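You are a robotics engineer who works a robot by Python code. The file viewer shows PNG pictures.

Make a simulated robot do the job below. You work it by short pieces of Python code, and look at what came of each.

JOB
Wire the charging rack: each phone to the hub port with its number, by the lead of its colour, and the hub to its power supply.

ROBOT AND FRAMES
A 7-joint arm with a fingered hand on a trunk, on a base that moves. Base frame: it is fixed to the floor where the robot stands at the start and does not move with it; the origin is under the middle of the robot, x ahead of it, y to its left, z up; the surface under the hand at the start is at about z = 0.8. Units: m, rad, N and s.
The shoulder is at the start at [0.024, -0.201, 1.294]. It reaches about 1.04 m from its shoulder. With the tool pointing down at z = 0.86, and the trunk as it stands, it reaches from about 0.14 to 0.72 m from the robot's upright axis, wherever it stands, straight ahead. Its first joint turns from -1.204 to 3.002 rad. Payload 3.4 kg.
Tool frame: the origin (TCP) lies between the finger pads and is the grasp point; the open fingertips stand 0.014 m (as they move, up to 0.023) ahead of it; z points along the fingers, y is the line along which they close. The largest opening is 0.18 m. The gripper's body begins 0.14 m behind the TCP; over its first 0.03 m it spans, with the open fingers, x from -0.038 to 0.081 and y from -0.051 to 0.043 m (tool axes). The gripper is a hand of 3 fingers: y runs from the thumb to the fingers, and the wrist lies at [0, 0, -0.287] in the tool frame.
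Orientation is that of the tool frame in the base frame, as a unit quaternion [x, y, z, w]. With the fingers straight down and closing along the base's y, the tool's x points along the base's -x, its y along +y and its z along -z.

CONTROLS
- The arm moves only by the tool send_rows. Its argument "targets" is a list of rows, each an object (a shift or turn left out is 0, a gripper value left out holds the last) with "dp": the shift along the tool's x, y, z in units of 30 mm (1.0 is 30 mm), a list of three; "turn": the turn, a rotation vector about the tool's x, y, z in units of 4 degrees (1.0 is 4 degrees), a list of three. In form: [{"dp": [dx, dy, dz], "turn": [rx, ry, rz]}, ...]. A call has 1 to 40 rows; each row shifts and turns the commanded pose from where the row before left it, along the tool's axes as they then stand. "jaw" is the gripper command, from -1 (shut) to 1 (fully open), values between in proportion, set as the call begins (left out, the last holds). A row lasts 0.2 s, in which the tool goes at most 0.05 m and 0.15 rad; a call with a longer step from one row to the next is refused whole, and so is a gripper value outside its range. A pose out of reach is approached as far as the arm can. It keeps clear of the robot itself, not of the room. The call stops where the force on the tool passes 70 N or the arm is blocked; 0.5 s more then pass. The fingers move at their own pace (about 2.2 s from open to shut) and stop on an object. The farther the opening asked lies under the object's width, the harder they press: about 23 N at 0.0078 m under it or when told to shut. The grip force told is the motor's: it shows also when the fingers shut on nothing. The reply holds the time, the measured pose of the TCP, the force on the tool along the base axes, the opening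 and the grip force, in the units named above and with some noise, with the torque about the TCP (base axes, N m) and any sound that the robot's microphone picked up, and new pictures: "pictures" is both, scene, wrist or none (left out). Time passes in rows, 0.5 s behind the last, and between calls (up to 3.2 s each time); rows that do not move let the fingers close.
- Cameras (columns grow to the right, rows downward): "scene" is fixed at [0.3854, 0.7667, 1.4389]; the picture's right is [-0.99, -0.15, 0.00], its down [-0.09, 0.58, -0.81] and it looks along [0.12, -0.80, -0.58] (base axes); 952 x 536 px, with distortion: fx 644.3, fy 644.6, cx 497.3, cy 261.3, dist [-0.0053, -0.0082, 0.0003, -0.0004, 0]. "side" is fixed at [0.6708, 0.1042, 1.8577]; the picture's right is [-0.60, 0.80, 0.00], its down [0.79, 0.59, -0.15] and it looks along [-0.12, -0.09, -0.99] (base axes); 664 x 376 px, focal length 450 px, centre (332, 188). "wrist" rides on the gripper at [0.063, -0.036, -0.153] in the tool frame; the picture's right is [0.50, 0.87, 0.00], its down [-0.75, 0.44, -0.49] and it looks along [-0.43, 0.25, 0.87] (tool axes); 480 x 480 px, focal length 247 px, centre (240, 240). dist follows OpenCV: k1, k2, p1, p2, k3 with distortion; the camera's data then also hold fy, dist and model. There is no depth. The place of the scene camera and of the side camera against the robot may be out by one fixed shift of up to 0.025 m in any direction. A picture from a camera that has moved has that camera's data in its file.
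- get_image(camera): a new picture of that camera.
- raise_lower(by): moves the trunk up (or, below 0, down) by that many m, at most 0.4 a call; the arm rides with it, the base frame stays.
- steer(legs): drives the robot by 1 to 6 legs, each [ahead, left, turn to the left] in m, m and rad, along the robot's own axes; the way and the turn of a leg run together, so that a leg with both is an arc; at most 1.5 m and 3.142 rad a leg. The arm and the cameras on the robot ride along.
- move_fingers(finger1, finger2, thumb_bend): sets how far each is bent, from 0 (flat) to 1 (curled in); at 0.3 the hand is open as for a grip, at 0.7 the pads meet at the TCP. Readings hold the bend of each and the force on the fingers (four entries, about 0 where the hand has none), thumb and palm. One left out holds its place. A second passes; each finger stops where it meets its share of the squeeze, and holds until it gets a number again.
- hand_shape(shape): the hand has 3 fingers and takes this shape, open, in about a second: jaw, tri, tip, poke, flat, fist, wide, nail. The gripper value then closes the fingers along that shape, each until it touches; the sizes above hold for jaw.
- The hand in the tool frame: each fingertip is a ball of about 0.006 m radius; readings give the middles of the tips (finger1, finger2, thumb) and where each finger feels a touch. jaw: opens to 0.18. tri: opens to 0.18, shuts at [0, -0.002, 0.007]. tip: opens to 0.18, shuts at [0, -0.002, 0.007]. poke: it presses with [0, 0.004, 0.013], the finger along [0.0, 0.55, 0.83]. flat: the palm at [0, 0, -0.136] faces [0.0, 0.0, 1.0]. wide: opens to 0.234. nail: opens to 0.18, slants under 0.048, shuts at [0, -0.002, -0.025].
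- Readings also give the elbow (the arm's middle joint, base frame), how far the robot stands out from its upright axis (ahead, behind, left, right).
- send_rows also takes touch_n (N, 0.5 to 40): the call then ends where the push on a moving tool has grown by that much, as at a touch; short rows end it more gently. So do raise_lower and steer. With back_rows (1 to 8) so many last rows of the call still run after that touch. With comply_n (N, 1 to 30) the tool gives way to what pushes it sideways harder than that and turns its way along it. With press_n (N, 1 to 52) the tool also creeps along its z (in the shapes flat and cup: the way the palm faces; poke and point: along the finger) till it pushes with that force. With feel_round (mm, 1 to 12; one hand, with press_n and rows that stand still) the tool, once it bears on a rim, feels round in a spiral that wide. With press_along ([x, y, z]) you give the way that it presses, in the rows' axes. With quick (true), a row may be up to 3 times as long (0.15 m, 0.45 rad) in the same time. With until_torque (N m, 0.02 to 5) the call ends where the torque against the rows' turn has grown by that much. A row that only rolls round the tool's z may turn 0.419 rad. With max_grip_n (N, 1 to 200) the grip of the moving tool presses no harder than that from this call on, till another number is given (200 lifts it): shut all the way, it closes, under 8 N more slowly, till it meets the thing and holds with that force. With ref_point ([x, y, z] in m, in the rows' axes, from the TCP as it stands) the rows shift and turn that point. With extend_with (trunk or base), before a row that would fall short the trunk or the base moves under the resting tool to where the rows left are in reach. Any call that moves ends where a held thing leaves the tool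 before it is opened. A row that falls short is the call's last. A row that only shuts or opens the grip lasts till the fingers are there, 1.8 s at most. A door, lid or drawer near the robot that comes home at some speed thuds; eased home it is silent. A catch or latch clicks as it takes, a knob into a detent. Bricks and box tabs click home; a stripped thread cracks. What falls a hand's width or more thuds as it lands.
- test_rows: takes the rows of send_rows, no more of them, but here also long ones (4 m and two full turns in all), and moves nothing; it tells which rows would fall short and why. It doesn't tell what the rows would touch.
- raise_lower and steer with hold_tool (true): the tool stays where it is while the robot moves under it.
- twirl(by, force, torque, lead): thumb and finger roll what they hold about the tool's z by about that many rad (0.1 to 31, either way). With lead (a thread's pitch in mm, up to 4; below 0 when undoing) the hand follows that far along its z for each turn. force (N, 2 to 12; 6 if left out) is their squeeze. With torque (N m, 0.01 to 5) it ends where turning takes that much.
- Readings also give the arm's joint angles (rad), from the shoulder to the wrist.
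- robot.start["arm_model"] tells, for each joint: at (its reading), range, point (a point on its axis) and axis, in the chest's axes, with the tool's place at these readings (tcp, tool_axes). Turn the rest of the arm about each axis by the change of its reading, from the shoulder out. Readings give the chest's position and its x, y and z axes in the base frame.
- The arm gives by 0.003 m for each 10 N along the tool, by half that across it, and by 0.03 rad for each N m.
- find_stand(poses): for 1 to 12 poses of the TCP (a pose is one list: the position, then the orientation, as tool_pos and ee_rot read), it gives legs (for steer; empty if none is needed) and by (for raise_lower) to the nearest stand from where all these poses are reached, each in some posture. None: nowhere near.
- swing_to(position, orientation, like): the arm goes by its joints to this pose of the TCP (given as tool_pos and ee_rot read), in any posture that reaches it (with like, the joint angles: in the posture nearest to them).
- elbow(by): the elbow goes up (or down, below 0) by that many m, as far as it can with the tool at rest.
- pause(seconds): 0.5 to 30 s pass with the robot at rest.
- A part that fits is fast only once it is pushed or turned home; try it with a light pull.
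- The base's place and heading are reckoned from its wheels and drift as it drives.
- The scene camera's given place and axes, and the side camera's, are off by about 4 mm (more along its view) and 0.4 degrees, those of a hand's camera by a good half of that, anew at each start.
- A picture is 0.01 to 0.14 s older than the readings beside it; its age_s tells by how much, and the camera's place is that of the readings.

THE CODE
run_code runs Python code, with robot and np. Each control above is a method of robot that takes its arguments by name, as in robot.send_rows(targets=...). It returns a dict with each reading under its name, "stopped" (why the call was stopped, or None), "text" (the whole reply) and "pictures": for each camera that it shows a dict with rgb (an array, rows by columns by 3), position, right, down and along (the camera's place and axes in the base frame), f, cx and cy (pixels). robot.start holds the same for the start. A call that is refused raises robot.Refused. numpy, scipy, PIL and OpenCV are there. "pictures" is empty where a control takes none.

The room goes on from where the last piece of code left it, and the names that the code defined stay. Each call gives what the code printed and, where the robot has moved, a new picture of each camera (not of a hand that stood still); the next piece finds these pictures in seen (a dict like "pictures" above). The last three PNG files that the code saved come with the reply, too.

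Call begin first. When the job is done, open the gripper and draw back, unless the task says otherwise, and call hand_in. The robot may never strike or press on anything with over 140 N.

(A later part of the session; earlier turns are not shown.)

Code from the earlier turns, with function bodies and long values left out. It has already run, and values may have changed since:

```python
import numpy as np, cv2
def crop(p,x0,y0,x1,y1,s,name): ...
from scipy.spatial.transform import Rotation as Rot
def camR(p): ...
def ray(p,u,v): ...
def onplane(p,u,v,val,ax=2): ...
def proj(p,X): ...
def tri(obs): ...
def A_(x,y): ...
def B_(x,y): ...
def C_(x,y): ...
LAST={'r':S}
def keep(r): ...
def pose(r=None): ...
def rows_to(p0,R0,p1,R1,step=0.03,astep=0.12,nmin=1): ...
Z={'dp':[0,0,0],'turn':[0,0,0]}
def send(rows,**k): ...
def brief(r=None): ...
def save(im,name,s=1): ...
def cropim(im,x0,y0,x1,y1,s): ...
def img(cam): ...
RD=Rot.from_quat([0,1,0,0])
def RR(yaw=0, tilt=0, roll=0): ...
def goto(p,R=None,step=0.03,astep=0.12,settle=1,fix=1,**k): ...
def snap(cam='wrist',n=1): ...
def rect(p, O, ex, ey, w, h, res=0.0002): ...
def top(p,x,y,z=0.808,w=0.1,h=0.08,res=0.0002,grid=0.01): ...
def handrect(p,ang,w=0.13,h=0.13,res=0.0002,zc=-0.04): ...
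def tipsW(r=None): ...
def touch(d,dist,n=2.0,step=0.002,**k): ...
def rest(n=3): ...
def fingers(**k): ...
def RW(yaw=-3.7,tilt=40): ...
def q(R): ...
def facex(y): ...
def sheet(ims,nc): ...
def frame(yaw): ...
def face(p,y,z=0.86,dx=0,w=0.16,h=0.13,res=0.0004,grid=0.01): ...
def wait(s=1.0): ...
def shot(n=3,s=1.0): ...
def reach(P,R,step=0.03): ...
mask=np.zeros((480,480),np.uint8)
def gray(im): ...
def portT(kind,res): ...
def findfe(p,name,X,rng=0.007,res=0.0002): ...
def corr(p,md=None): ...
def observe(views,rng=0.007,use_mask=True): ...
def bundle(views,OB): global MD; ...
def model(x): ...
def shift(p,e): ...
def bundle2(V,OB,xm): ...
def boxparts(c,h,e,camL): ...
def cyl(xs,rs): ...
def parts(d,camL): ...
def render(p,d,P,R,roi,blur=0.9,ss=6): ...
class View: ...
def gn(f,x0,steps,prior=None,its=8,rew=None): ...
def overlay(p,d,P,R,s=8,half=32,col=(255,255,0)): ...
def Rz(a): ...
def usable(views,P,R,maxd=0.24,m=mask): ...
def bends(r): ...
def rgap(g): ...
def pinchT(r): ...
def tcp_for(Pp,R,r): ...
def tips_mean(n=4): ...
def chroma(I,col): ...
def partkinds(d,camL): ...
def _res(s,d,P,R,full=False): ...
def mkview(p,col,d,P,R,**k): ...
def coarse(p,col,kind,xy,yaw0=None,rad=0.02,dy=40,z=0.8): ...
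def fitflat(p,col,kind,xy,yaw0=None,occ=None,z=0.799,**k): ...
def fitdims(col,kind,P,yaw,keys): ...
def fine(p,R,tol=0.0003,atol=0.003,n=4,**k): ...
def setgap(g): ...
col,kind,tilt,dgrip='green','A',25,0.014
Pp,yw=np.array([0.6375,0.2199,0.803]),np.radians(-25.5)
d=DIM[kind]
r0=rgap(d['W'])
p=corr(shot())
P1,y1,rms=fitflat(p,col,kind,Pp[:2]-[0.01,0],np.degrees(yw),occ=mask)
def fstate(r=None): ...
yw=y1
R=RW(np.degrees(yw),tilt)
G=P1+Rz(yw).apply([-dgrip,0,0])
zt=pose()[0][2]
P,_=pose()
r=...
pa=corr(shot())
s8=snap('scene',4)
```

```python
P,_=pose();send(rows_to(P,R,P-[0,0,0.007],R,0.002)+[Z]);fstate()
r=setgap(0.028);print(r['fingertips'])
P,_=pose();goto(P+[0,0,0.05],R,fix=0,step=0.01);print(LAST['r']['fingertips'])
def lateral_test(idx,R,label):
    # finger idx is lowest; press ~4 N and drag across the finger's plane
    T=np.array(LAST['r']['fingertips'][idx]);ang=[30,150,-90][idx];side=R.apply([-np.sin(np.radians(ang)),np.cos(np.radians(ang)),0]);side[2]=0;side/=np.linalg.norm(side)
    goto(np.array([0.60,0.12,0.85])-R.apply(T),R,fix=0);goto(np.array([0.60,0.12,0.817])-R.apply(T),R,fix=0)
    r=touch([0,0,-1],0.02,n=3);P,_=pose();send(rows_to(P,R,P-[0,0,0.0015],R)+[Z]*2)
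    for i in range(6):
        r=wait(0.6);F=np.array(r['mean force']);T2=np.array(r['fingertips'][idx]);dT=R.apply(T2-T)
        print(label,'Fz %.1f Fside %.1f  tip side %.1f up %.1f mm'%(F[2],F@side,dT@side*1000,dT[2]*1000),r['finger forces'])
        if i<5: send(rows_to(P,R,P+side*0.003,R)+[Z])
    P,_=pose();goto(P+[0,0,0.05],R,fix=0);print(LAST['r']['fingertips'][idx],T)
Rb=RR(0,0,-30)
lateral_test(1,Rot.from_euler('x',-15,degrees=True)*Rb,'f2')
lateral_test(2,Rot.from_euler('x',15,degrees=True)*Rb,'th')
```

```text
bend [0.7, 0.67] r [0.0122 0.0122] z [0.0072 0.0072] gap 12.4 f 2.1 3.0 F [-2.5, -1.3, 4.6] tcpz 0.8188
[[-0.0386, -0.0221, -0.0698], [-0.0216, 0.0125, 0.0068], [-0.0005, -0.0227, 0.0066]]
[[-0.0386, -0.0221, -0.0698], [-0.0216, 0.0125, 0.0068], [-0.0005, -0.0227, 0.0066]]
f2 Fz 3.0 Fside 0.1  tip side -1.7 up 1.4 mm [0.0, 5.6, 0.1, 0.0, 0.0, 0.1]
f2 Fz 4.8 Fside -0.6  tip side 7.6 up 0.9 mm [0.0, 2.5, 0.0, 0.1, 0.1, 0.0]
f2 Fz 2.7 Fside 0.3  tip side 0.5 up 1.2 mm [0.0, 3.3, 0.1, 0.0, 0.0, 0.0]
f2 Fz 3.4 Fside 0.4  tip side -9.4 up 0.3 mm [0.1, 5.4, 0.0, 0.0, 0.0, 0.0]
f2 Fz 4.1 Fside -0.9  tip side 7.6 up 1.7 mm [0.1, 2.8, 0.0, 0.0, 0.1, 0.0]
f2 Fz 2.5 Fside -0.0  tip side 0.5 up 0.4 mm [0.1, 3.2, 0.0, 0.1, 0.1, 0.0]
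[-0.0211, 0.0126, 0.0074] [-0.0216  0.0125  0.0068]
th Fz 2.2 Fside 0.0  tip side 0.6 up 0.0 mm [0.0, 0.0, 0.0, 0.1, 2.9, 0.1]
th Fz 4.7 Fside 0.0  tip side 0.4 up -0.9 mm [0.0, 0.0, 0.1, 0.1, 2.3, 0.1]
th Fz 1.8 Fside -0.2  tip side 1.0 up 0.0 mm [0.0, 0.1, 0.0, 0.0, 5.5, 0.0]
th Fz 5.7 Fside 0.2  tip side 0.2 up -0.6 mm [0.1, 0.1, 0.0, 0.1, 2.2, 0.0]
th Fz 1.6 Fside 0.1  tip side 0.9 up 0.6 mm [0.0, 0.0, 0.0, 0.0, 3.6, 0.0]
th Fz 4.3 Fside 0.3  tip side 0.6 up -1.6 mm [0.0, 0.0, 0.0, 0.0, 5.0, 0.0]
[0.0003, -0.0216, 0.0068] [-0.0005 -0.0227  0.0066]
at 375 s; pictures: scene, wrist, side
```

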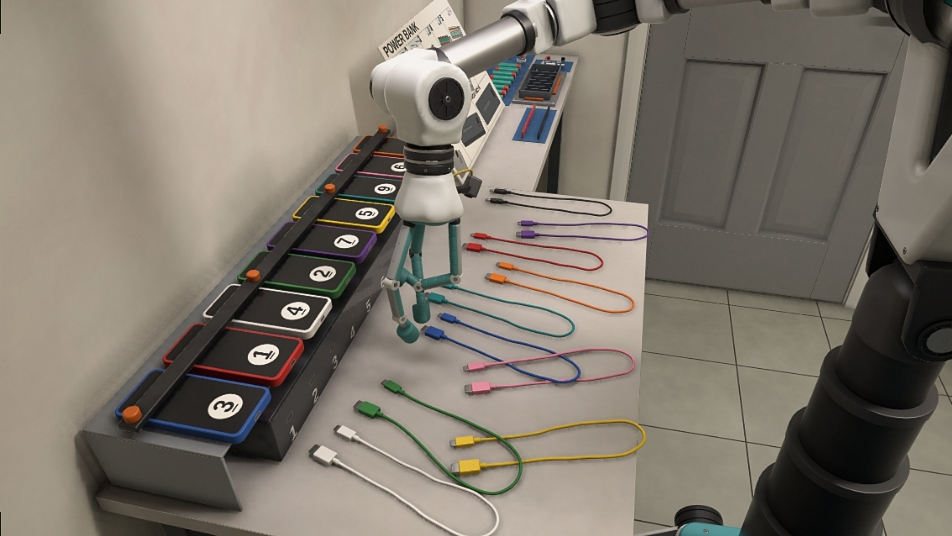

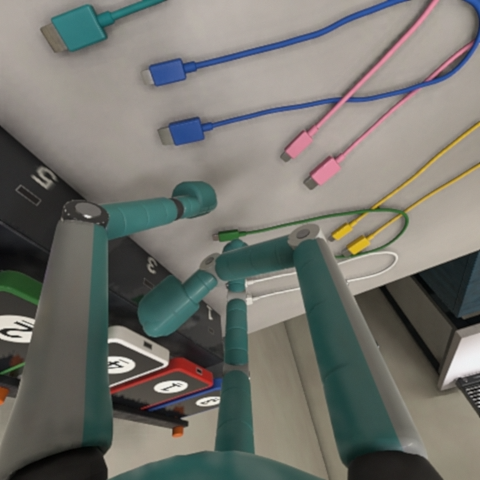

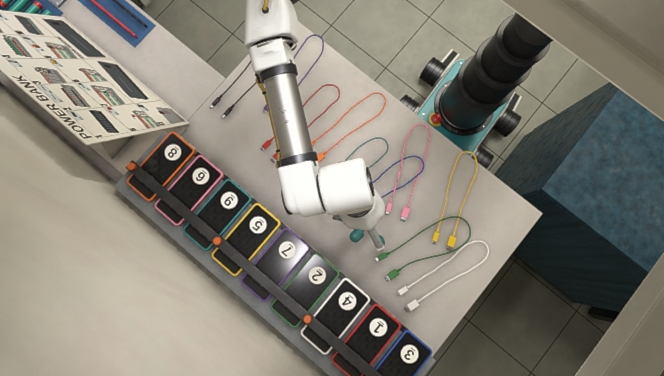

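```python
def series(idx,R,n=10,push=0.0015):
    T=np.array(LAST['r']['fingertips'][idx])
    goto(np.array([0.60,0.12,0.85])-R.apply(T),R,fix=0);goto(np.array([0.60,0.12,0.817])-R.apply(T),R,fix=0)
    r=touch([0,0,-1],0.02,n=3);P,_=pose()
    if push: send(rows_to(P,R,P-[0,0,push],R))
    for i in range(n):
        r=wait(0.5);print(r['t'],r['tool_pos'],r['force'],r['fingertips'][idx],r['finger forces'][1],r['finger forces'][4],r['chest position'],r['bend'])
    P,_=pose();goto(P+[0,0,0.05],R,fix=0)
series(1,Rot.from_euler('x',-15,degrees=True)*Rb,12)
series(2,Rot.from_euler('x',15,degrees=True)*Rb,10)
```

```text
381.1 [0.5884, 0.1018, 0.8197] [0.4, 0.0, 5.4] [-0.0206, 0.0117, 0.0085] 5.0 0.1 [0.0338, 0.1539, 1.2987] [1.0, 0.62, 0.62]
381.6 [0.5892, 0.0999, 0.8189] [-0.1, -0.6, 4.2] [-0.0218, 0.0141, 0.0058] 4.7 0.1 [0.034, 0.1535, 1.2987] [1.0, 0.61, 0.62]
382.1 [0.5889, 0.1024, 0.8196] [-0.1, 2.5, 3.8] [-0.0186, 0.0091, 0.0083] 4.2 0.0 [0.0338, 0.1542, 1.2987] [1.0, 0.64, 0.62]
382.6 [0.5881, 0.0993, 0.8178] [-0.4, -0.6, 3.1] [-0.0248, 0.0154, 0.0053] 2.6 0.0 [0.0343, 0.1535, 1.2986] [1.0, 0.61, 0.62]
383.1 [0.5898, 0.1019, 0.8189] [0.3, 1.4, 2.5] [-0.0153, 0.009, 0.0088] 3.4 0.1 [0.0341, 0.1539, 1.2987] [1.0, 0.65, 0.62]
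383.6 [0.5889, 0.0994, 0.8173] [-0.5, -0.7, -0.9] [-0.0217, 0.0102, 0.005] 0.5 0.0 [0.0345, 0.1537, 1.2986] [1.0, 0.62, 0.62]
384.2 [0.5896, 0.1006, 0.8209] [2.0, 1.6, 4.9] [-0.0183, 0.0139, 0.0074] 4.7 0.0 [0.0342, 0.1538, 1.2987] [1.0, 0.63, 0.62]
384.7 [0.5879, 0.1006, 0.8185] [-0.2, -0.4, 2.4] [-0.0199, 0.0083, 0.0065] 1.5 0.0 [0.0342, 0.1537, 1.2986] [1.0, 0.63, 0.62]
385.2 [0.5889, 0.1008, 0.8195] [1.7, -1.3, 6.4] [-0.0217, 0.0158, 0.0064] 5.2 0.0 [0.034, 0.1536, 1.2988] [1.0, 0.61, 0.62]
385.7 [0.5887, 0.1018, 0.8195] [-0.9, -0.1, 2.9] [-0.016, 0.0086, 0.0082] 3.0 0.0 [0.0339, 0.1539, 1.2986] [1.0, 0.65, 0.62]
386.2 [0.5883, 0.1001, 0.8184] [0.0, -0.3, 4.0] [-0.0277, 0.0101, 0.0044] 4.0 0.0 [0.0342, 0.1535, 1.2987] [1.0, 0.6, 0.62]
386.7 [0.5893, 0.1028, 0.8203] [0.5, 1.9, 5.5] [-0.0103, 0.0168, 0.0076] 4.5 0.1 [0.0341, 0.1538, 1.2987] [1.0, 0.65, 0.62]
393.7 [0.5885, 0.1376, 0.8171] [-0.6, 0.1, 0.6] [-0.0004, -0.0217, 0.0051] 0.0 1.2 [0.0329, 0.1526, 1.2981] [1.0, 0.62, 0.61]
394.2 [0.5905, 0.1358, 0.8201] [0.3, -0.8, 6.2] [-0.0006, -0.0197, 0.0071] 0.1 6.0 [0.0324, 0.1521, 1.2982] [1.0, 0.62, 0.65]
394.7 [0.5887, 0.1373, 0.8183] [-0.2, 1.6, 2.0] [-0.0005, -0.0215, 0.0055] 0.0 1.8 [0.0327, 0.1527, 1.2981] [1.0, 0.62, 0.62]
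395.2 [0.5889, 0.1365, 0.8194] [1.6, -1.2, 4.1] [0.0001, -0.0231, 0.0072] 0.1 3.7 [0.0322, 0.1525, 1.2982] [1.0, 0.62, 0.62]
395.7 [0.5888, 0.1373, 0.8184] [-0.3, 1.0, 3.5] [-0.0007, -0.0191, 0.0076] 0.0 3.9 [0.0325, 0.1524, 1.2981] [1.0, 0.62, 0.65]
396.2 [0.5882, 0.1365, 0.8189] [-0.2, -0.6, 5.8] [-0.0004, -0.0257, 0.0061] 0.0 5.3 [0.0324, 0.1527, 1.2982] [1.0, 0.62, 0.6]
396.8 [0.5896, 0.1364, 0.8202] [-0.2, -0.6, 3.3] [-0.0003, -0.0179, 0.0081] 0.0 4.4 [0.0323, 0.1521, 1.2982] [1.0, 0.62, 0.66]
397.3 [0.587, 0.1382, 0.8186] [-0.8, 0.3, 4.5] [-0.0004, -0.0271, 0.0048] 0.1 4.1 [0.0326, 0.1526, 1.2982] [1.0, 0.62, 0.59]
397.8 [0.5885, 0.1361, 0.8209] [0.9, -2.0, 5.6] [-0.0001, -0.0162, 0.0094] 0.0 5.7 [0.0323, 0.1521, 1.2982] [1.0, 0.62, 0.67]
398.3 [0.5881, 0.1376, 0.8157] [0.7, 0.2, 2.2] [0.0003, -0.0247, 0.0049] 0.0 1.7 [0.0329, 0.1526, 1.2981] [1.0, 0.62, 0.59]
at 399 s; pictures: scene, wrist, side
```

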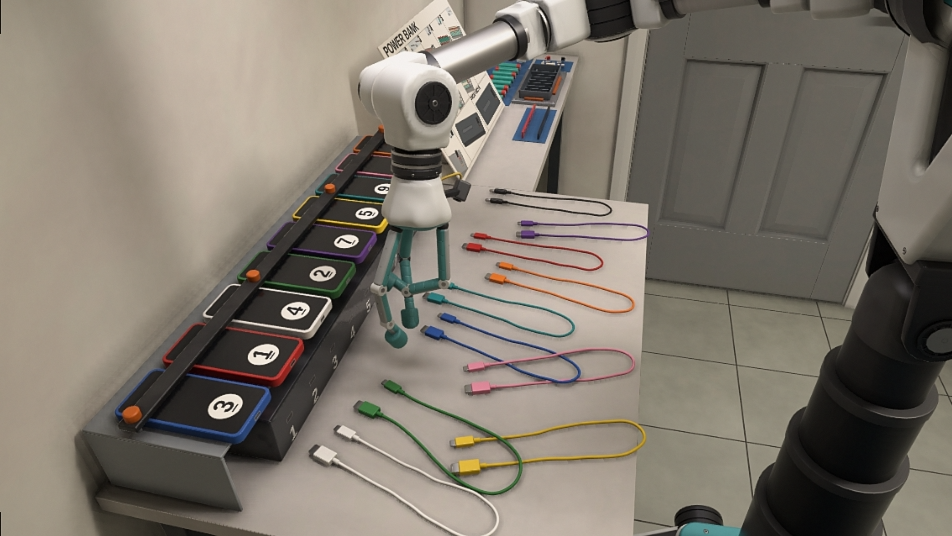

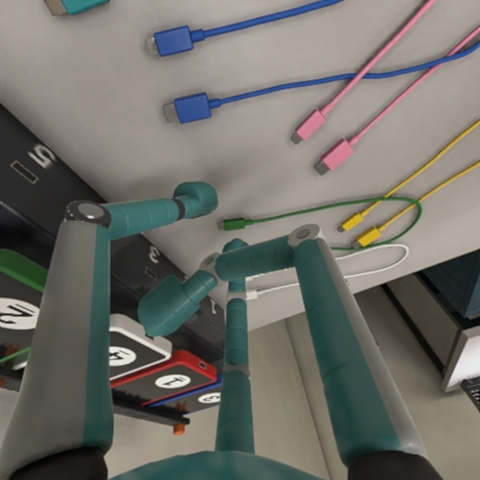

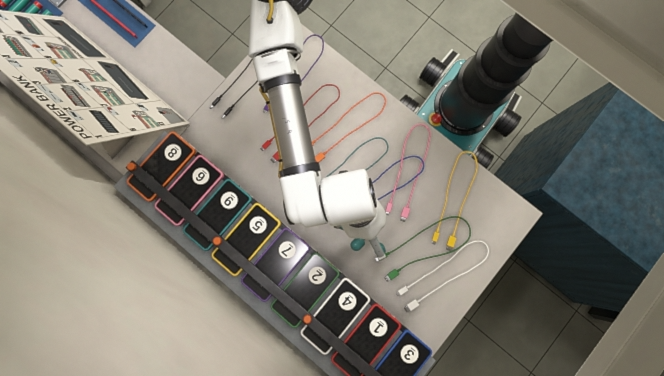

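```python
goto(np.array([0.56,0.1,0.95]),RD,fix=0)
keep(robot.hand_shape(shape='jaw'));send([Z]*12,jaw=-0.3);print(LAST['r']['fingertips'])
def series2(idx,R,n=8,push=0.001,spot=(0.60,0.12)):
    T=np.array(LAST['r']['fingertips'][idx]);ang=np.radians([30,150,-90][idx]);B=np.array([[np.cos(ang),np.sin(ang),0],[-np.sin(ang),np.cos(ang),0],[0,0,1]])
    goto(np.r_[spot,0.87]-R.apply(T),R,fix=0);goto(np.r_[spot,0.817]-R.apply(T),R,fix=0);print(tipsW())
    r=touch([0,0,-1],0.02,n=2);P,_=pose()
    for i in range(n):
        r=wait(0.7);print(r['tool_pos'],'F(rad,lat,z)',(B@R.inv().apply(r['mean force'])).round(1),'tip',(1000*B@(np.array(r['fingertips'][idx])-T)).round(1),r['finger forces'])
        if i%2: send(rows_to(P,R,P-[0,0,push],R))
    P,_=pose();goto(P+[0,0,0.06],R,fix=0)
# finger2 radial axis pointing along base +y, then lean 40 deg forward
Rt=RR(0,40,-60);print(Rt.apply([-0.866,0.5,0]),Rt.apply([[0.866,0.5,0],[0,-1,0]]))
Rt=Rot.from_euler('x',-35,degrees=True)*Rt
print(Rt.apply(np.array(LAST['r']['fingertips'])))
T=np.array(LAST['r']['fingertips'][1]);ok,tx=reach(np.array([0.6,0.12,0.82])-Rt.apply(T),Rt);print(tx)
print(np.array([0.6,0.12,0.808])-Rt.apply(T)+Rt.apply([[0,0,-0.14],[0.063,-0.036,-0.153],[0,0,-0.287]]))
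```

```text
[[0.0326, 0.0189, 0.0067], [-0.0334, 0.0189, 0.0062], [-0.0009, -0.0378, 0.0067]]
[-0.  1. -0.] [[-0.6634 -0.5    -0.5567]
 [ 0.6634 -0.5     0.5567]]
[[-0.0207 -0.0304 -0.0106]
 [ 0.0042  0.0288 -0.0257]
 [ 0.0297 -0.0056  0.0237]]
every row is in reach
[[0.5058 0.1527 0.9216]
 [0.4972 0.0988 0.9712]
 [0.4113 0.2173 1.0138]]
at 405 s; pictures: scene, wrist, side
```

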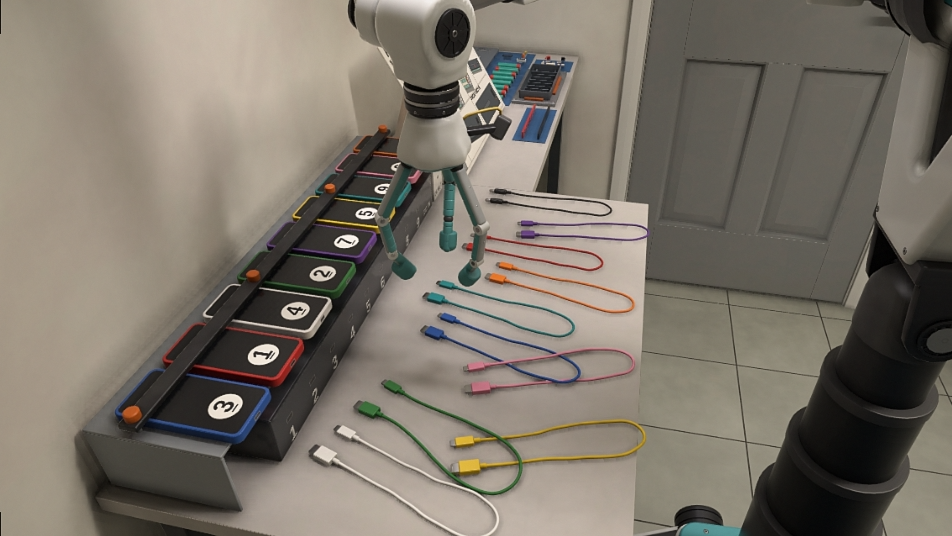

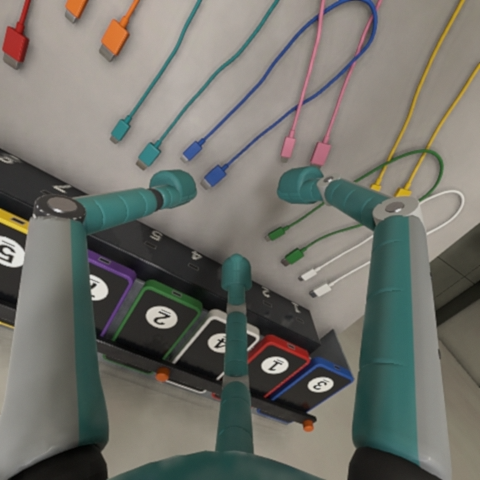

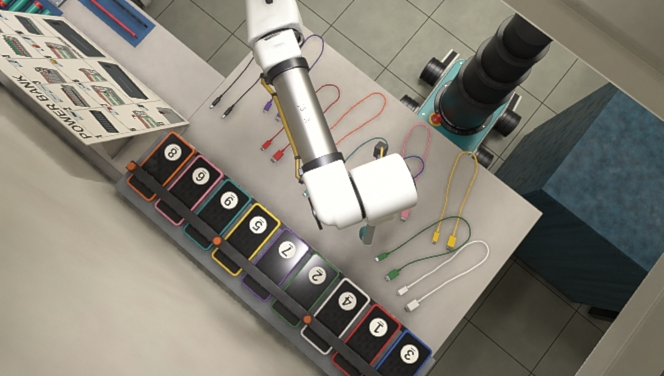

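```python
Rt=Rot.from_euler('x',-27,degrees=True)*RR(0,30,-60);print(Rt.apply(np.array(LAST['r']['fingertips'])))
series2(1,Rt,n=10,spot=(0.61,0.115))
```

```text
[[-0.0249 -0.0268 -0.0112]
 [ 0.0034  0.0318 -0.0221]
 [ 0.0321 -0.0112  0.0178]]
[[0.582  0.0568 0.827 ]
 [0.61   0.1155 0.8159]
 [0.6389 0.0728 0.856 ]]
[0.6069, 0.0846, 0.8306] F(rad,lat,z) [-1.3  1.1 -1.7] tip [-1.3 -0.2  1.2] [0.1, 2.8, 0.0, 0.0, 0.1, 0.0]
[0.607, 0.0847, 0.8305] F(rad,lat,z) [-1.2  2.  -1.6] tip [-1.4  0.4  0.7] [0.1, 3.0, 0.0, 0.0, 0.0, 0.1]
[0.6064, 0.0844, 0.8281] F(rad,lat,z) [-2.8  2.9 -3.2] tip [-1.4  0.4  0.7] [0.0, 4.3, 0.1, 0.0, 0.1, 0.1]
[0.6064, 0.0842, 0.8282] F(rad,lat,z) [-2.6  2.5 -2.9] tip [-1.4  0.4  0.7] [0.0, 5.7, 0.1, 0.1, 0.0, 0.0]
[0.6069, 0.0845, 0.8286] F(rad,lat,z) [-3.8  2.6 -5. ] tip [-0.9 -0.2  1.2] [0.0, 6.6, 0.0, 0.0, 0.0, 0.0]
[0.6067, 0.0844, 0.8283] F(rad,lat,z) [-4.3  3.  -4.8] tip [-1.8 -0.5  0.7] [0.0, 8.0, 0.1, 0.0, 0.0, 0.0]
[0.6069, 0.0845, 0.8283] F(rad,lat,z) [-5.4  2.5 -6.6] tip [-1.3 -0.9  0.1] [0.1, 8.9, 0.0, 0.0, 0.0, 0.0]
[0.6083, 0.0844, 0.8299] F(rad,lat,z) [-5.7  2.6 -6.8] tip [-1.3 -0.9  0.1] [0.0, 9.0, 0.0, 0.0, 0.0, 0.0]
[0.608, 0.0842, 0.8301] F(rad,lat,z) [-5.9  2.8 -9.1] tip [-0.6 -0.9  1.6] [0.1, 11.8, 0.0, 0.1, 0.0, 0.0]
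[0.608, 0.0841, 0.8303] F(rad,lat,z) [ -6.8   2.8 -10. ] tip [-0.6 -0.9  1.6] [0.0, 12.0, 0.0, 0.0, 0.1, 0.0]
at 422 s; pictures: scene, wrist, side
```

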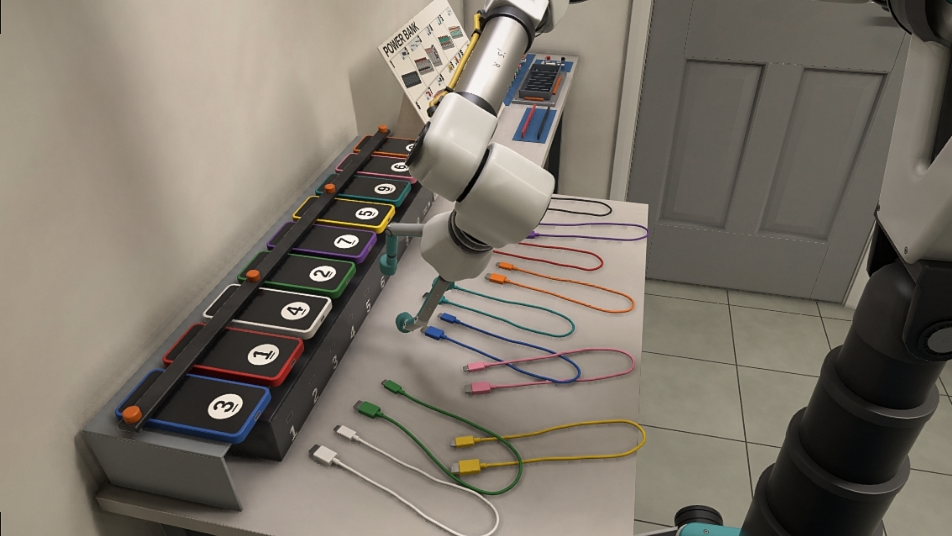

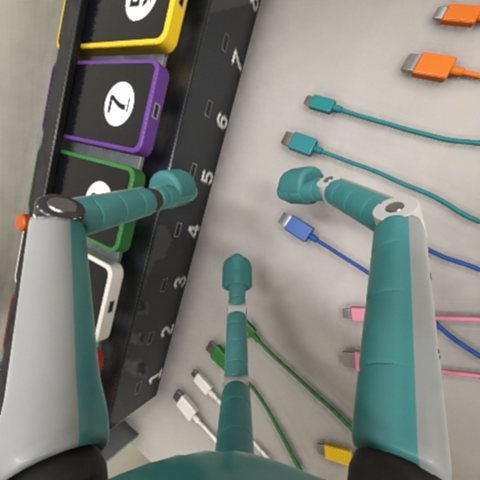

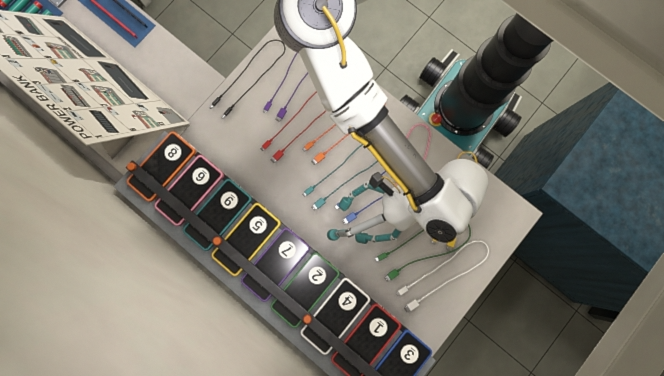

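```python
print('jaw, near vertical')
series2(1,Rot.from_euler('x',-15,degrees=True)*Rb,n=6,spot=(0.61,0.115))
print('fingers, leaning')
fingers(finger1=0.57,finger2=0.57,thumb_bend=0.57)
series2(1,Rt,n=6,spot=(0.61,0.115))
```

```text
jaw, near vertical
[[0.5538 0.083  0.8273]
 [0.6093 0.1149 0.8173]
 [0.6112 0.0518 0.8355]]
[0.594, 0.0854, 0.8228] F(rad,lat,z) [-0.1  0.1 -0.4] tip [ 0.5  1.5 -1.6] [0.0, 0.5, 0.1, 0.0, 0.0, 0.0]
[0.594, 0.0856, 0.8232] F(rad,lat,z) [-0.4  0.3 -1.3] tip [ 0.5  1.5 -1.6] [0.0, 1.0, 0.1, 0.0, 0.0, 0.1]
[0.5939, 0.0855, 0.823] F(rad,lat,z) [-0.3  0.8 -1.1] tip [ 0.5  1.5 -1.6] [0.0, 1.2, 0.0, 0.1, 0.1, 0.0]
[0.5939, 0.0856, 0.823] F(rad,lat,z) [-0.4  0.4 -1. ] tip [ 0.5  1.5 -1.6] [0.1, 1.2, 0.0, 0.0, 0.0, 0.0]
[0.5938, 0.0853, 0.8228] F(rad,lat,z) [-0.2  0.1 -2.8] tip [ 0.5  1.5 -1.6] [0.1, 3.3, 0.0, 0.0, 0.0, 0.0]
[0.5937, 0.0854, 0.8229] F(rad,lat,z) [-0.3  0.2 -3.7] tip [ 0.5  1.5 -1.6] [0.1, 3.4, 0.1, 0.0, 0.1, 0.1]
fingers, leaning
[[0.5815 0.0557 0.8324]
 [0.6099 0.1133 0.8196]
 [0.6385 0.0715 0.8613]]
[0.6068, 0.0814, 0.8294] F(rad,lat,z) [-1.4  0.3 -2.2] tip [ 2.6  1.6 -2.7] [0.1, 0.7, 0.1, 0.0, 0.0, 0.1]
[0.6064, 0.0816, 0.8295] F(rad,lat,z) [-0.3  0.9 -1.2] tip [-6.9 -2.1  0.8] [0.0, 0.8, 0.0, 0.1, 0.0, 0.0]
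[0.6052, 0.0824, 0.8286] F(rad,lat,z) [-1.   1.3 -1.6] tip [ 1.3  2.9 -3.2] [0.0, 0.9, 0.0, 0.0, 0.0, 0.0]
[0.6072, 0.0841, 0.8304] F(rad,lat,z) [-1.1  1.4 -2.6] tip [-10.3  -6.2   0.8] [0.1, 3.2, 0.1, 0.1, 0.1, 0.0]
[0.606, 0.0818, 0.8276] F(rad,lat,z) [-1.8  2.7 -3. ] tip [-3.3  0.1 -2.4] [0.0, 2.2, 0.0, 0.0, 0.0, 0.0]
[0.606, 0.0854, 0.8293] F(rad,lat,z) [-1.8  2.7 -3.3] tip [-4.   0.7  0.8] [0.0, 4.8, 0.1, 0.0, 0.0, 0.0]
at 447 s; pictures: scene, wrist, side
```

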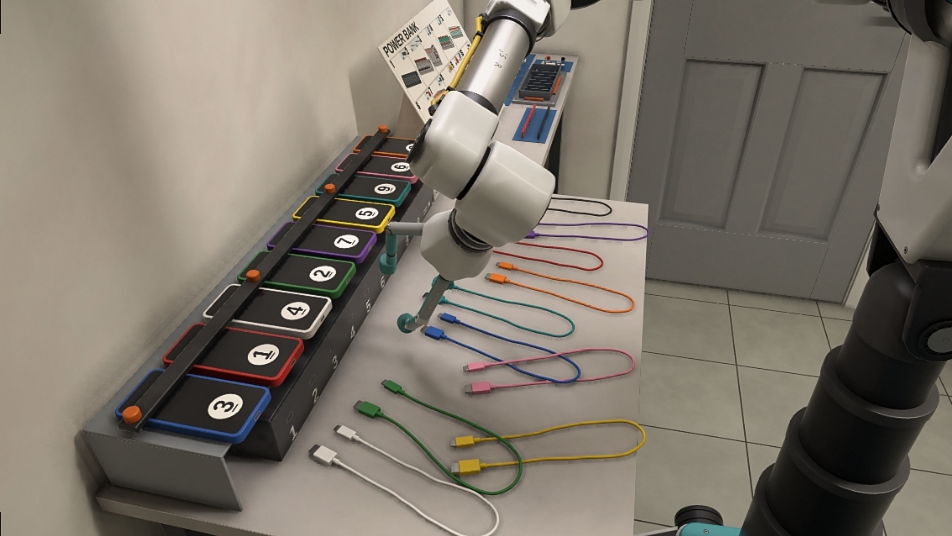

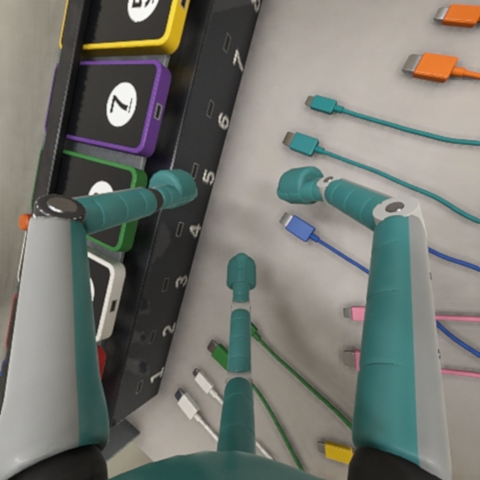

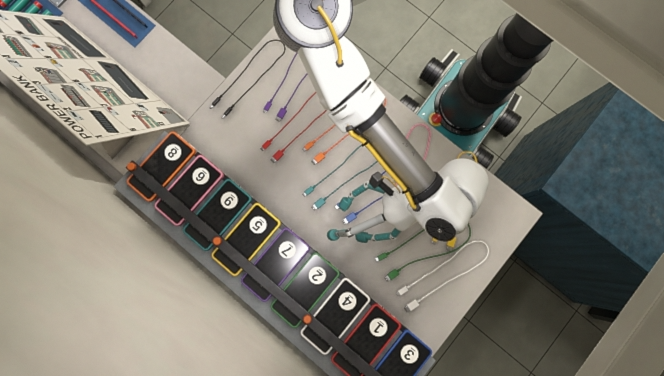

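```python
def jawr(r): return max(-1,(2*r-0.012)/0.09-1)
goto(np.array([0.58,0.2,0.93]),RR(-10,30,-90),fix=0)
keep(robot.hand_shape(shape='jaw'));send([Z]*11,jaw=jawr(0.024))
goto(np.array([0.61,0.28,0.88]),RR(-10,40,-90),fix=0)
p=corr(shot());P1,y1,rms=fitflat(p,col,kind,[0.63,0.235],-20);print(P1,np.degrees(y1),rms)
save(np.hstack([cv2.resize(p['rgb'],(720,720)),cv2.resize(overlay(p,d,P1,Rz(y1)),(720,720))]),'a.png')
```

```text
[0.6399 0.2294 0.8025] -18.784566045703045 5.210483865441031
at 456 s; pictures: scene, wrist, side, a.png
```

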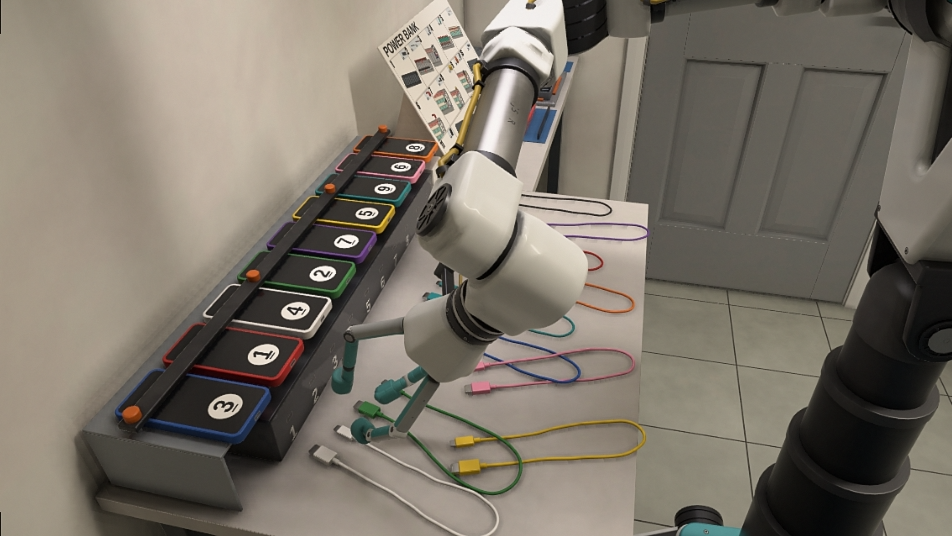

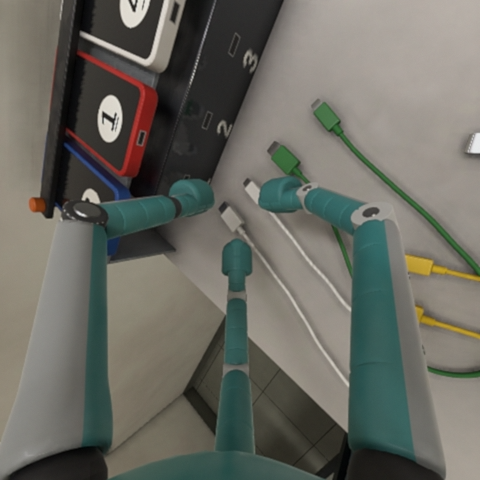

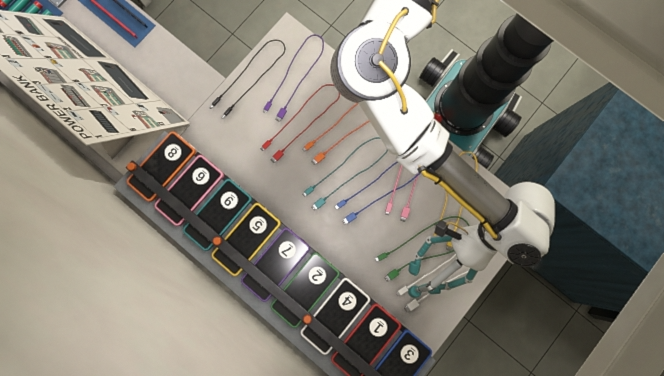

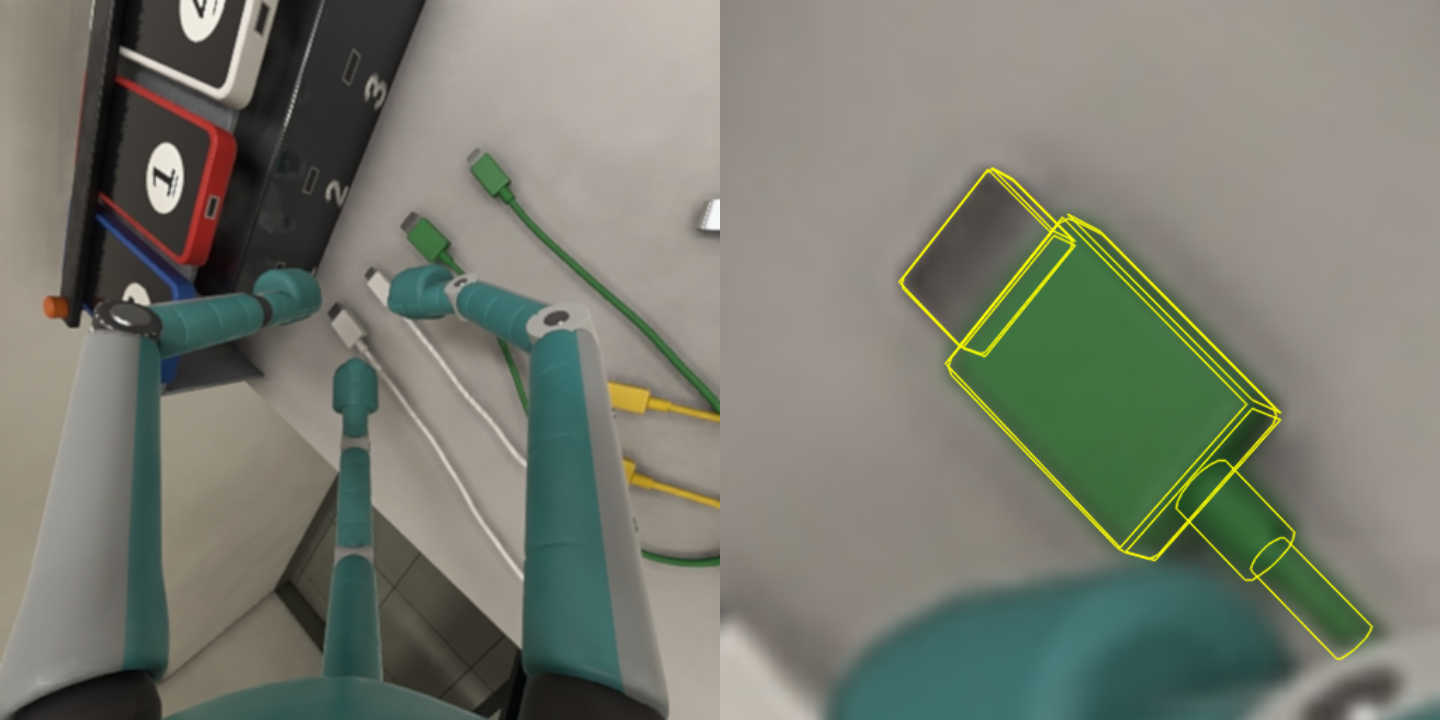

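```python
def pinchT(r,front=-90): 
    a=np.radians(front);return np.array([-0.5*r*np.cos(a),-0.5*r*np.sin(a),0.0072])
def tcp_for(Pp,R,r,front=-90): return np.array(Pp)-R.apply(pinchT(r,front))
def fstate(r=None):
    r=r or LAST['r'];T=np.array(r['fingertips']);ff=r['finger forces']
    print('tips',(T*1000).round(1).tolist(),'f',ff[0],ff[1],ff[4],'g',r['grasp_force'],'w',r['grip_width'],'F',r.get('mean force',r['force']),'z',r['tool_pos'][2])
tilt=45;dgrip=0.016;yw=y1;R=RR(np.degrees(yw),tilt,-90);G=P1+Rz(yw).apply([-dgrip,0,0]);G[2]=0.808
r1=rgap(d['W']+0.005)
goto(tcp_for(G+[0,0,0.03],R,r0),R,fix=0,step=0.015,jaw=jawr(r1))
fine(tcp_for(G+[0,0,0.006],R,r0),R,touch_n=3,step=0.006);fstate()
r=touch([0,0,-1],0.012,n=2.5,step=0.001);print(r['stopped'] is not None,tipsW());fstate()
pb=corr(shot())
r=send([Z]*2,jaw=-1,max_grip_n=6);fstate()
for i in range(4): wait(0.7);fstate()
print(LAST['r'].get('touch'))
pa=corr(shot());save(np.hstack([cropim(p['rgb'],170,160,290,280,6) for p in(pb,pa)]),'a.png')
```

```text
tips [[15.9, 8.8, 7.4], [-15.7, 8.2, 7.1], [-0.7, -19.4, 7.0]] f 0.0 0.0 0.0 g 0.0 w 0.0258 F [0.3, -0.1, 0.3] z 0.8243
True [[0.6188 0.2194 0.8062]
 [0.6285 0.2501 0.8072]
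 [0.6426 0.2289 0.8266]]
tips [[15.9, 8.8, 7.4], [-16.3, 8.5, 6.4], [-0.7, -19.4, 7.0]] f 1.2 1.3 0.0 g 0.1 w 0.0261 F [1.1, -0.2, 2.0] z 0.8177
tips [[11.9, 4.1, 6.4], [-12.2, 3.8, 7.0], [0.0, -0.5, 5.3]] f 5.5 5.6 1.6 g 6.6 w 0.0075 F [-0.14, -0.05, 0.97] z 0.8184
tips [[11.9, 4.1, 6.4], [-12.2, 3.8, 7.0], [0.0, -0.5, 5.3]] f 5.5 5.7 1.6 g 6.5 w 0.0075 F [0.1, -0.24, -0.06] z 0.8184
tips [[12.2, 5.7, 7.0], [-12.2, 3.8, 7.0], [0.0, -0.5, 5.3]] f 6.0 5.9 1.4 g 6.1 w 0.0066 F [0.01, 0.09, -0.03] z 0.8184
tips [[12.2, 5.7, 7.0], [-12.2, 3.8, 7.0], [0.0, -0.5, 5.3]] f 6.2 6.2 1.3 g 6.1 w 0.0066 F [-0.09, 0.19, 0.03] z 0.8184
tips [[13.1, 5.0, 6.8], [-12.6, 4.9, 6.4], [0.0, -0.5, 5.3]] f 6.4 6.7 1.1 g 5.8 w 0.0066 F [-0.12, 0.21, 0.2] z 0.8184
[[0.0085, 0.0056, 0.0071], [-0.007, 0.0044, 0.0074], [-0.0011, 0.0025, 0.0093]]
at 473 s; pictures: scene, wrist, side, a.png
```

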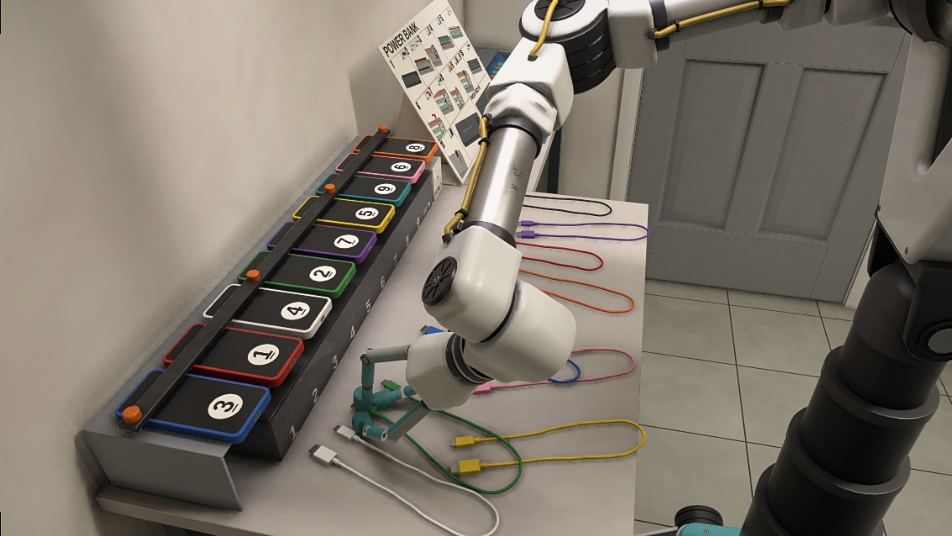

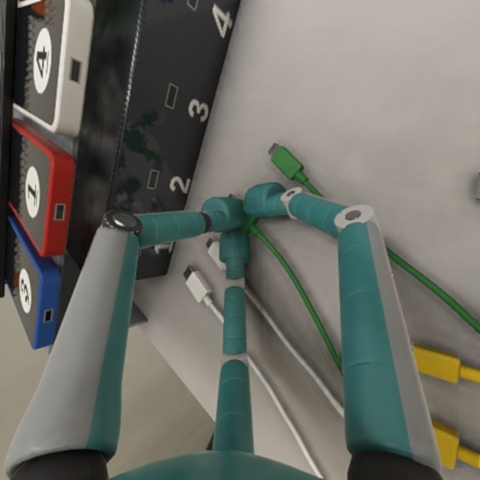

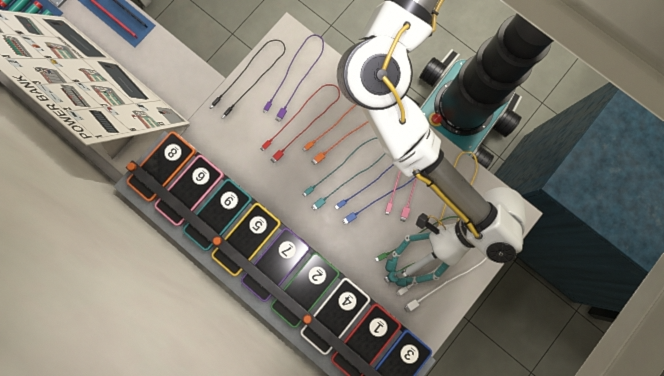

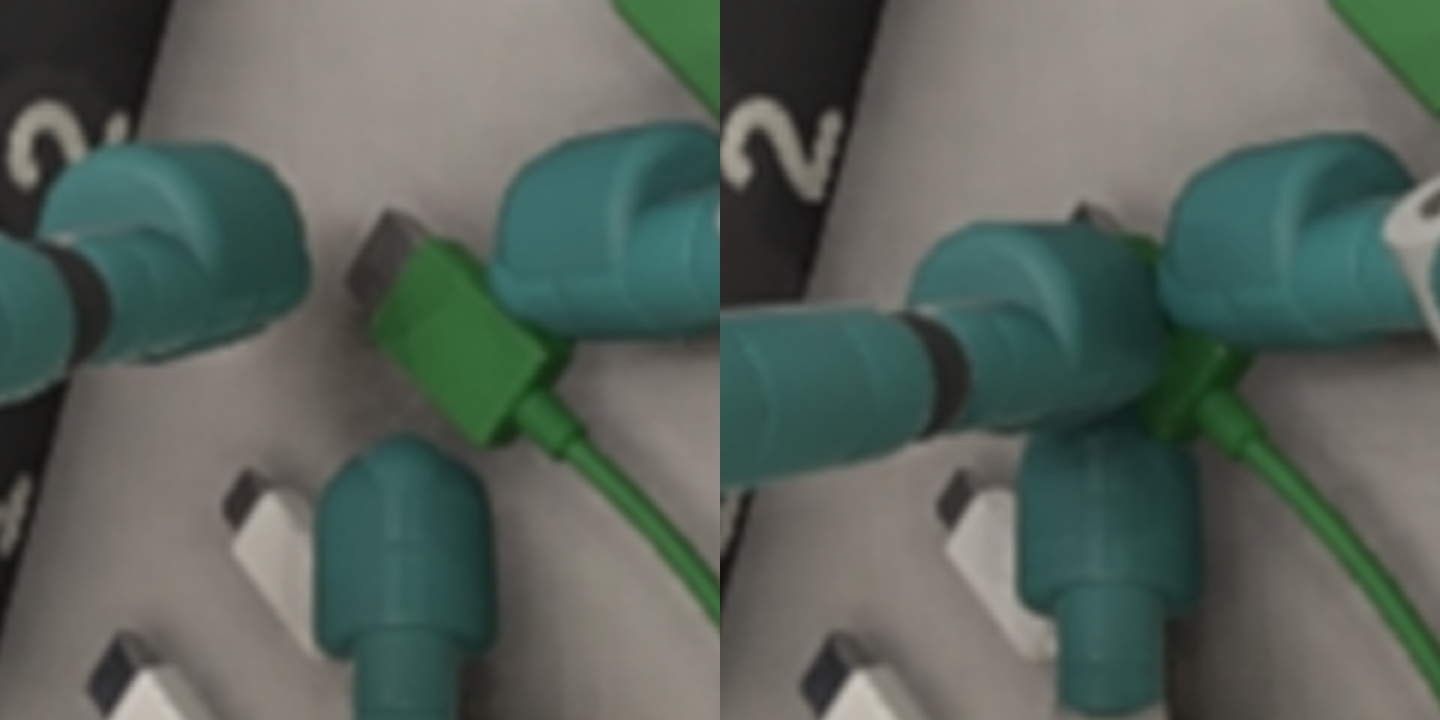

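```python
P,_=pose();send(rows_to(P,R,P+[0,0,0.035],R,0.005)+[Z]*2);fstate();print(LAST['r'].get('touch'))
pa=corr(shot());s1=snap('scene',4)
r=send([Z]*5,jaw=-1,max_grip_n=15);fstate()
for i in range(3): wait(1);fstate()
print(LAST['r'].get('touch'))
pb=corr(shot());s2=snap('scene',4)
save(np.hstack([cropim(p['rgb'],170,160,290,280,6) for p in(pa,pb)]),'a.png')
save(np.hstack([cropim(p['rgb'],310,350,410,450,7) for p in(s1,s2)]),'b.png')
```

```text
tips [[12.1, 6.1, 7.7], [-12.6, 4.9, 6.4], [0.0, -0.5, 5.3]] f 6.3 6.4 0.9 g 6.0 w 0.0069 F [0.08, -0.03, 0.25] z 0.8504
[[0.0086, 0.0044, 0.0077], [-0.0086, 0.0047, 0.0073], [0.0001, 0.0032, 0.0091]]
STOPPED: stopped in row 5: the held thing left the tool; the commanded pose is now the measured one
tips [[-3.7, -1.7, 1.8], [8.8, -12.9, -2.7], [0.0, 17.7, -3.4]] f 0.0 0.0 0.0 g 14.9 w 0.0002 F [-0.12, -0.21, -0.05] z 0.8502
tips [[7.0, -0.5, 7.8], [-2.8, -7.3, 4.5], [0.3, 9.3, 3.1]] f 0.1 0.0 0.0 g 14.5 w 0.0002 F [-0.12, -0.05, -0.18] z 0.8502
tips [[5.0, -1.4, 6.2], [-1.1, -8.0, 4.2], [0.1, 9.7, 2.0]] f 0.0 0.0 0.0 g 14.1 w 0.0002 F [0.1, 0.24, 0.04] z 0.8502
tips [[5.0, -1.4, 6.2], [0.8, -8.1, 4.5], [0.1, 9.7, 2.0]] f 0.1 0.0 0.1 g 15.0 w 0.0002 F [0.03, 0.22, 0.1] z 0.8502
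None
at 481 s; pictures: scene, wrist, side, a.png, b.png
```

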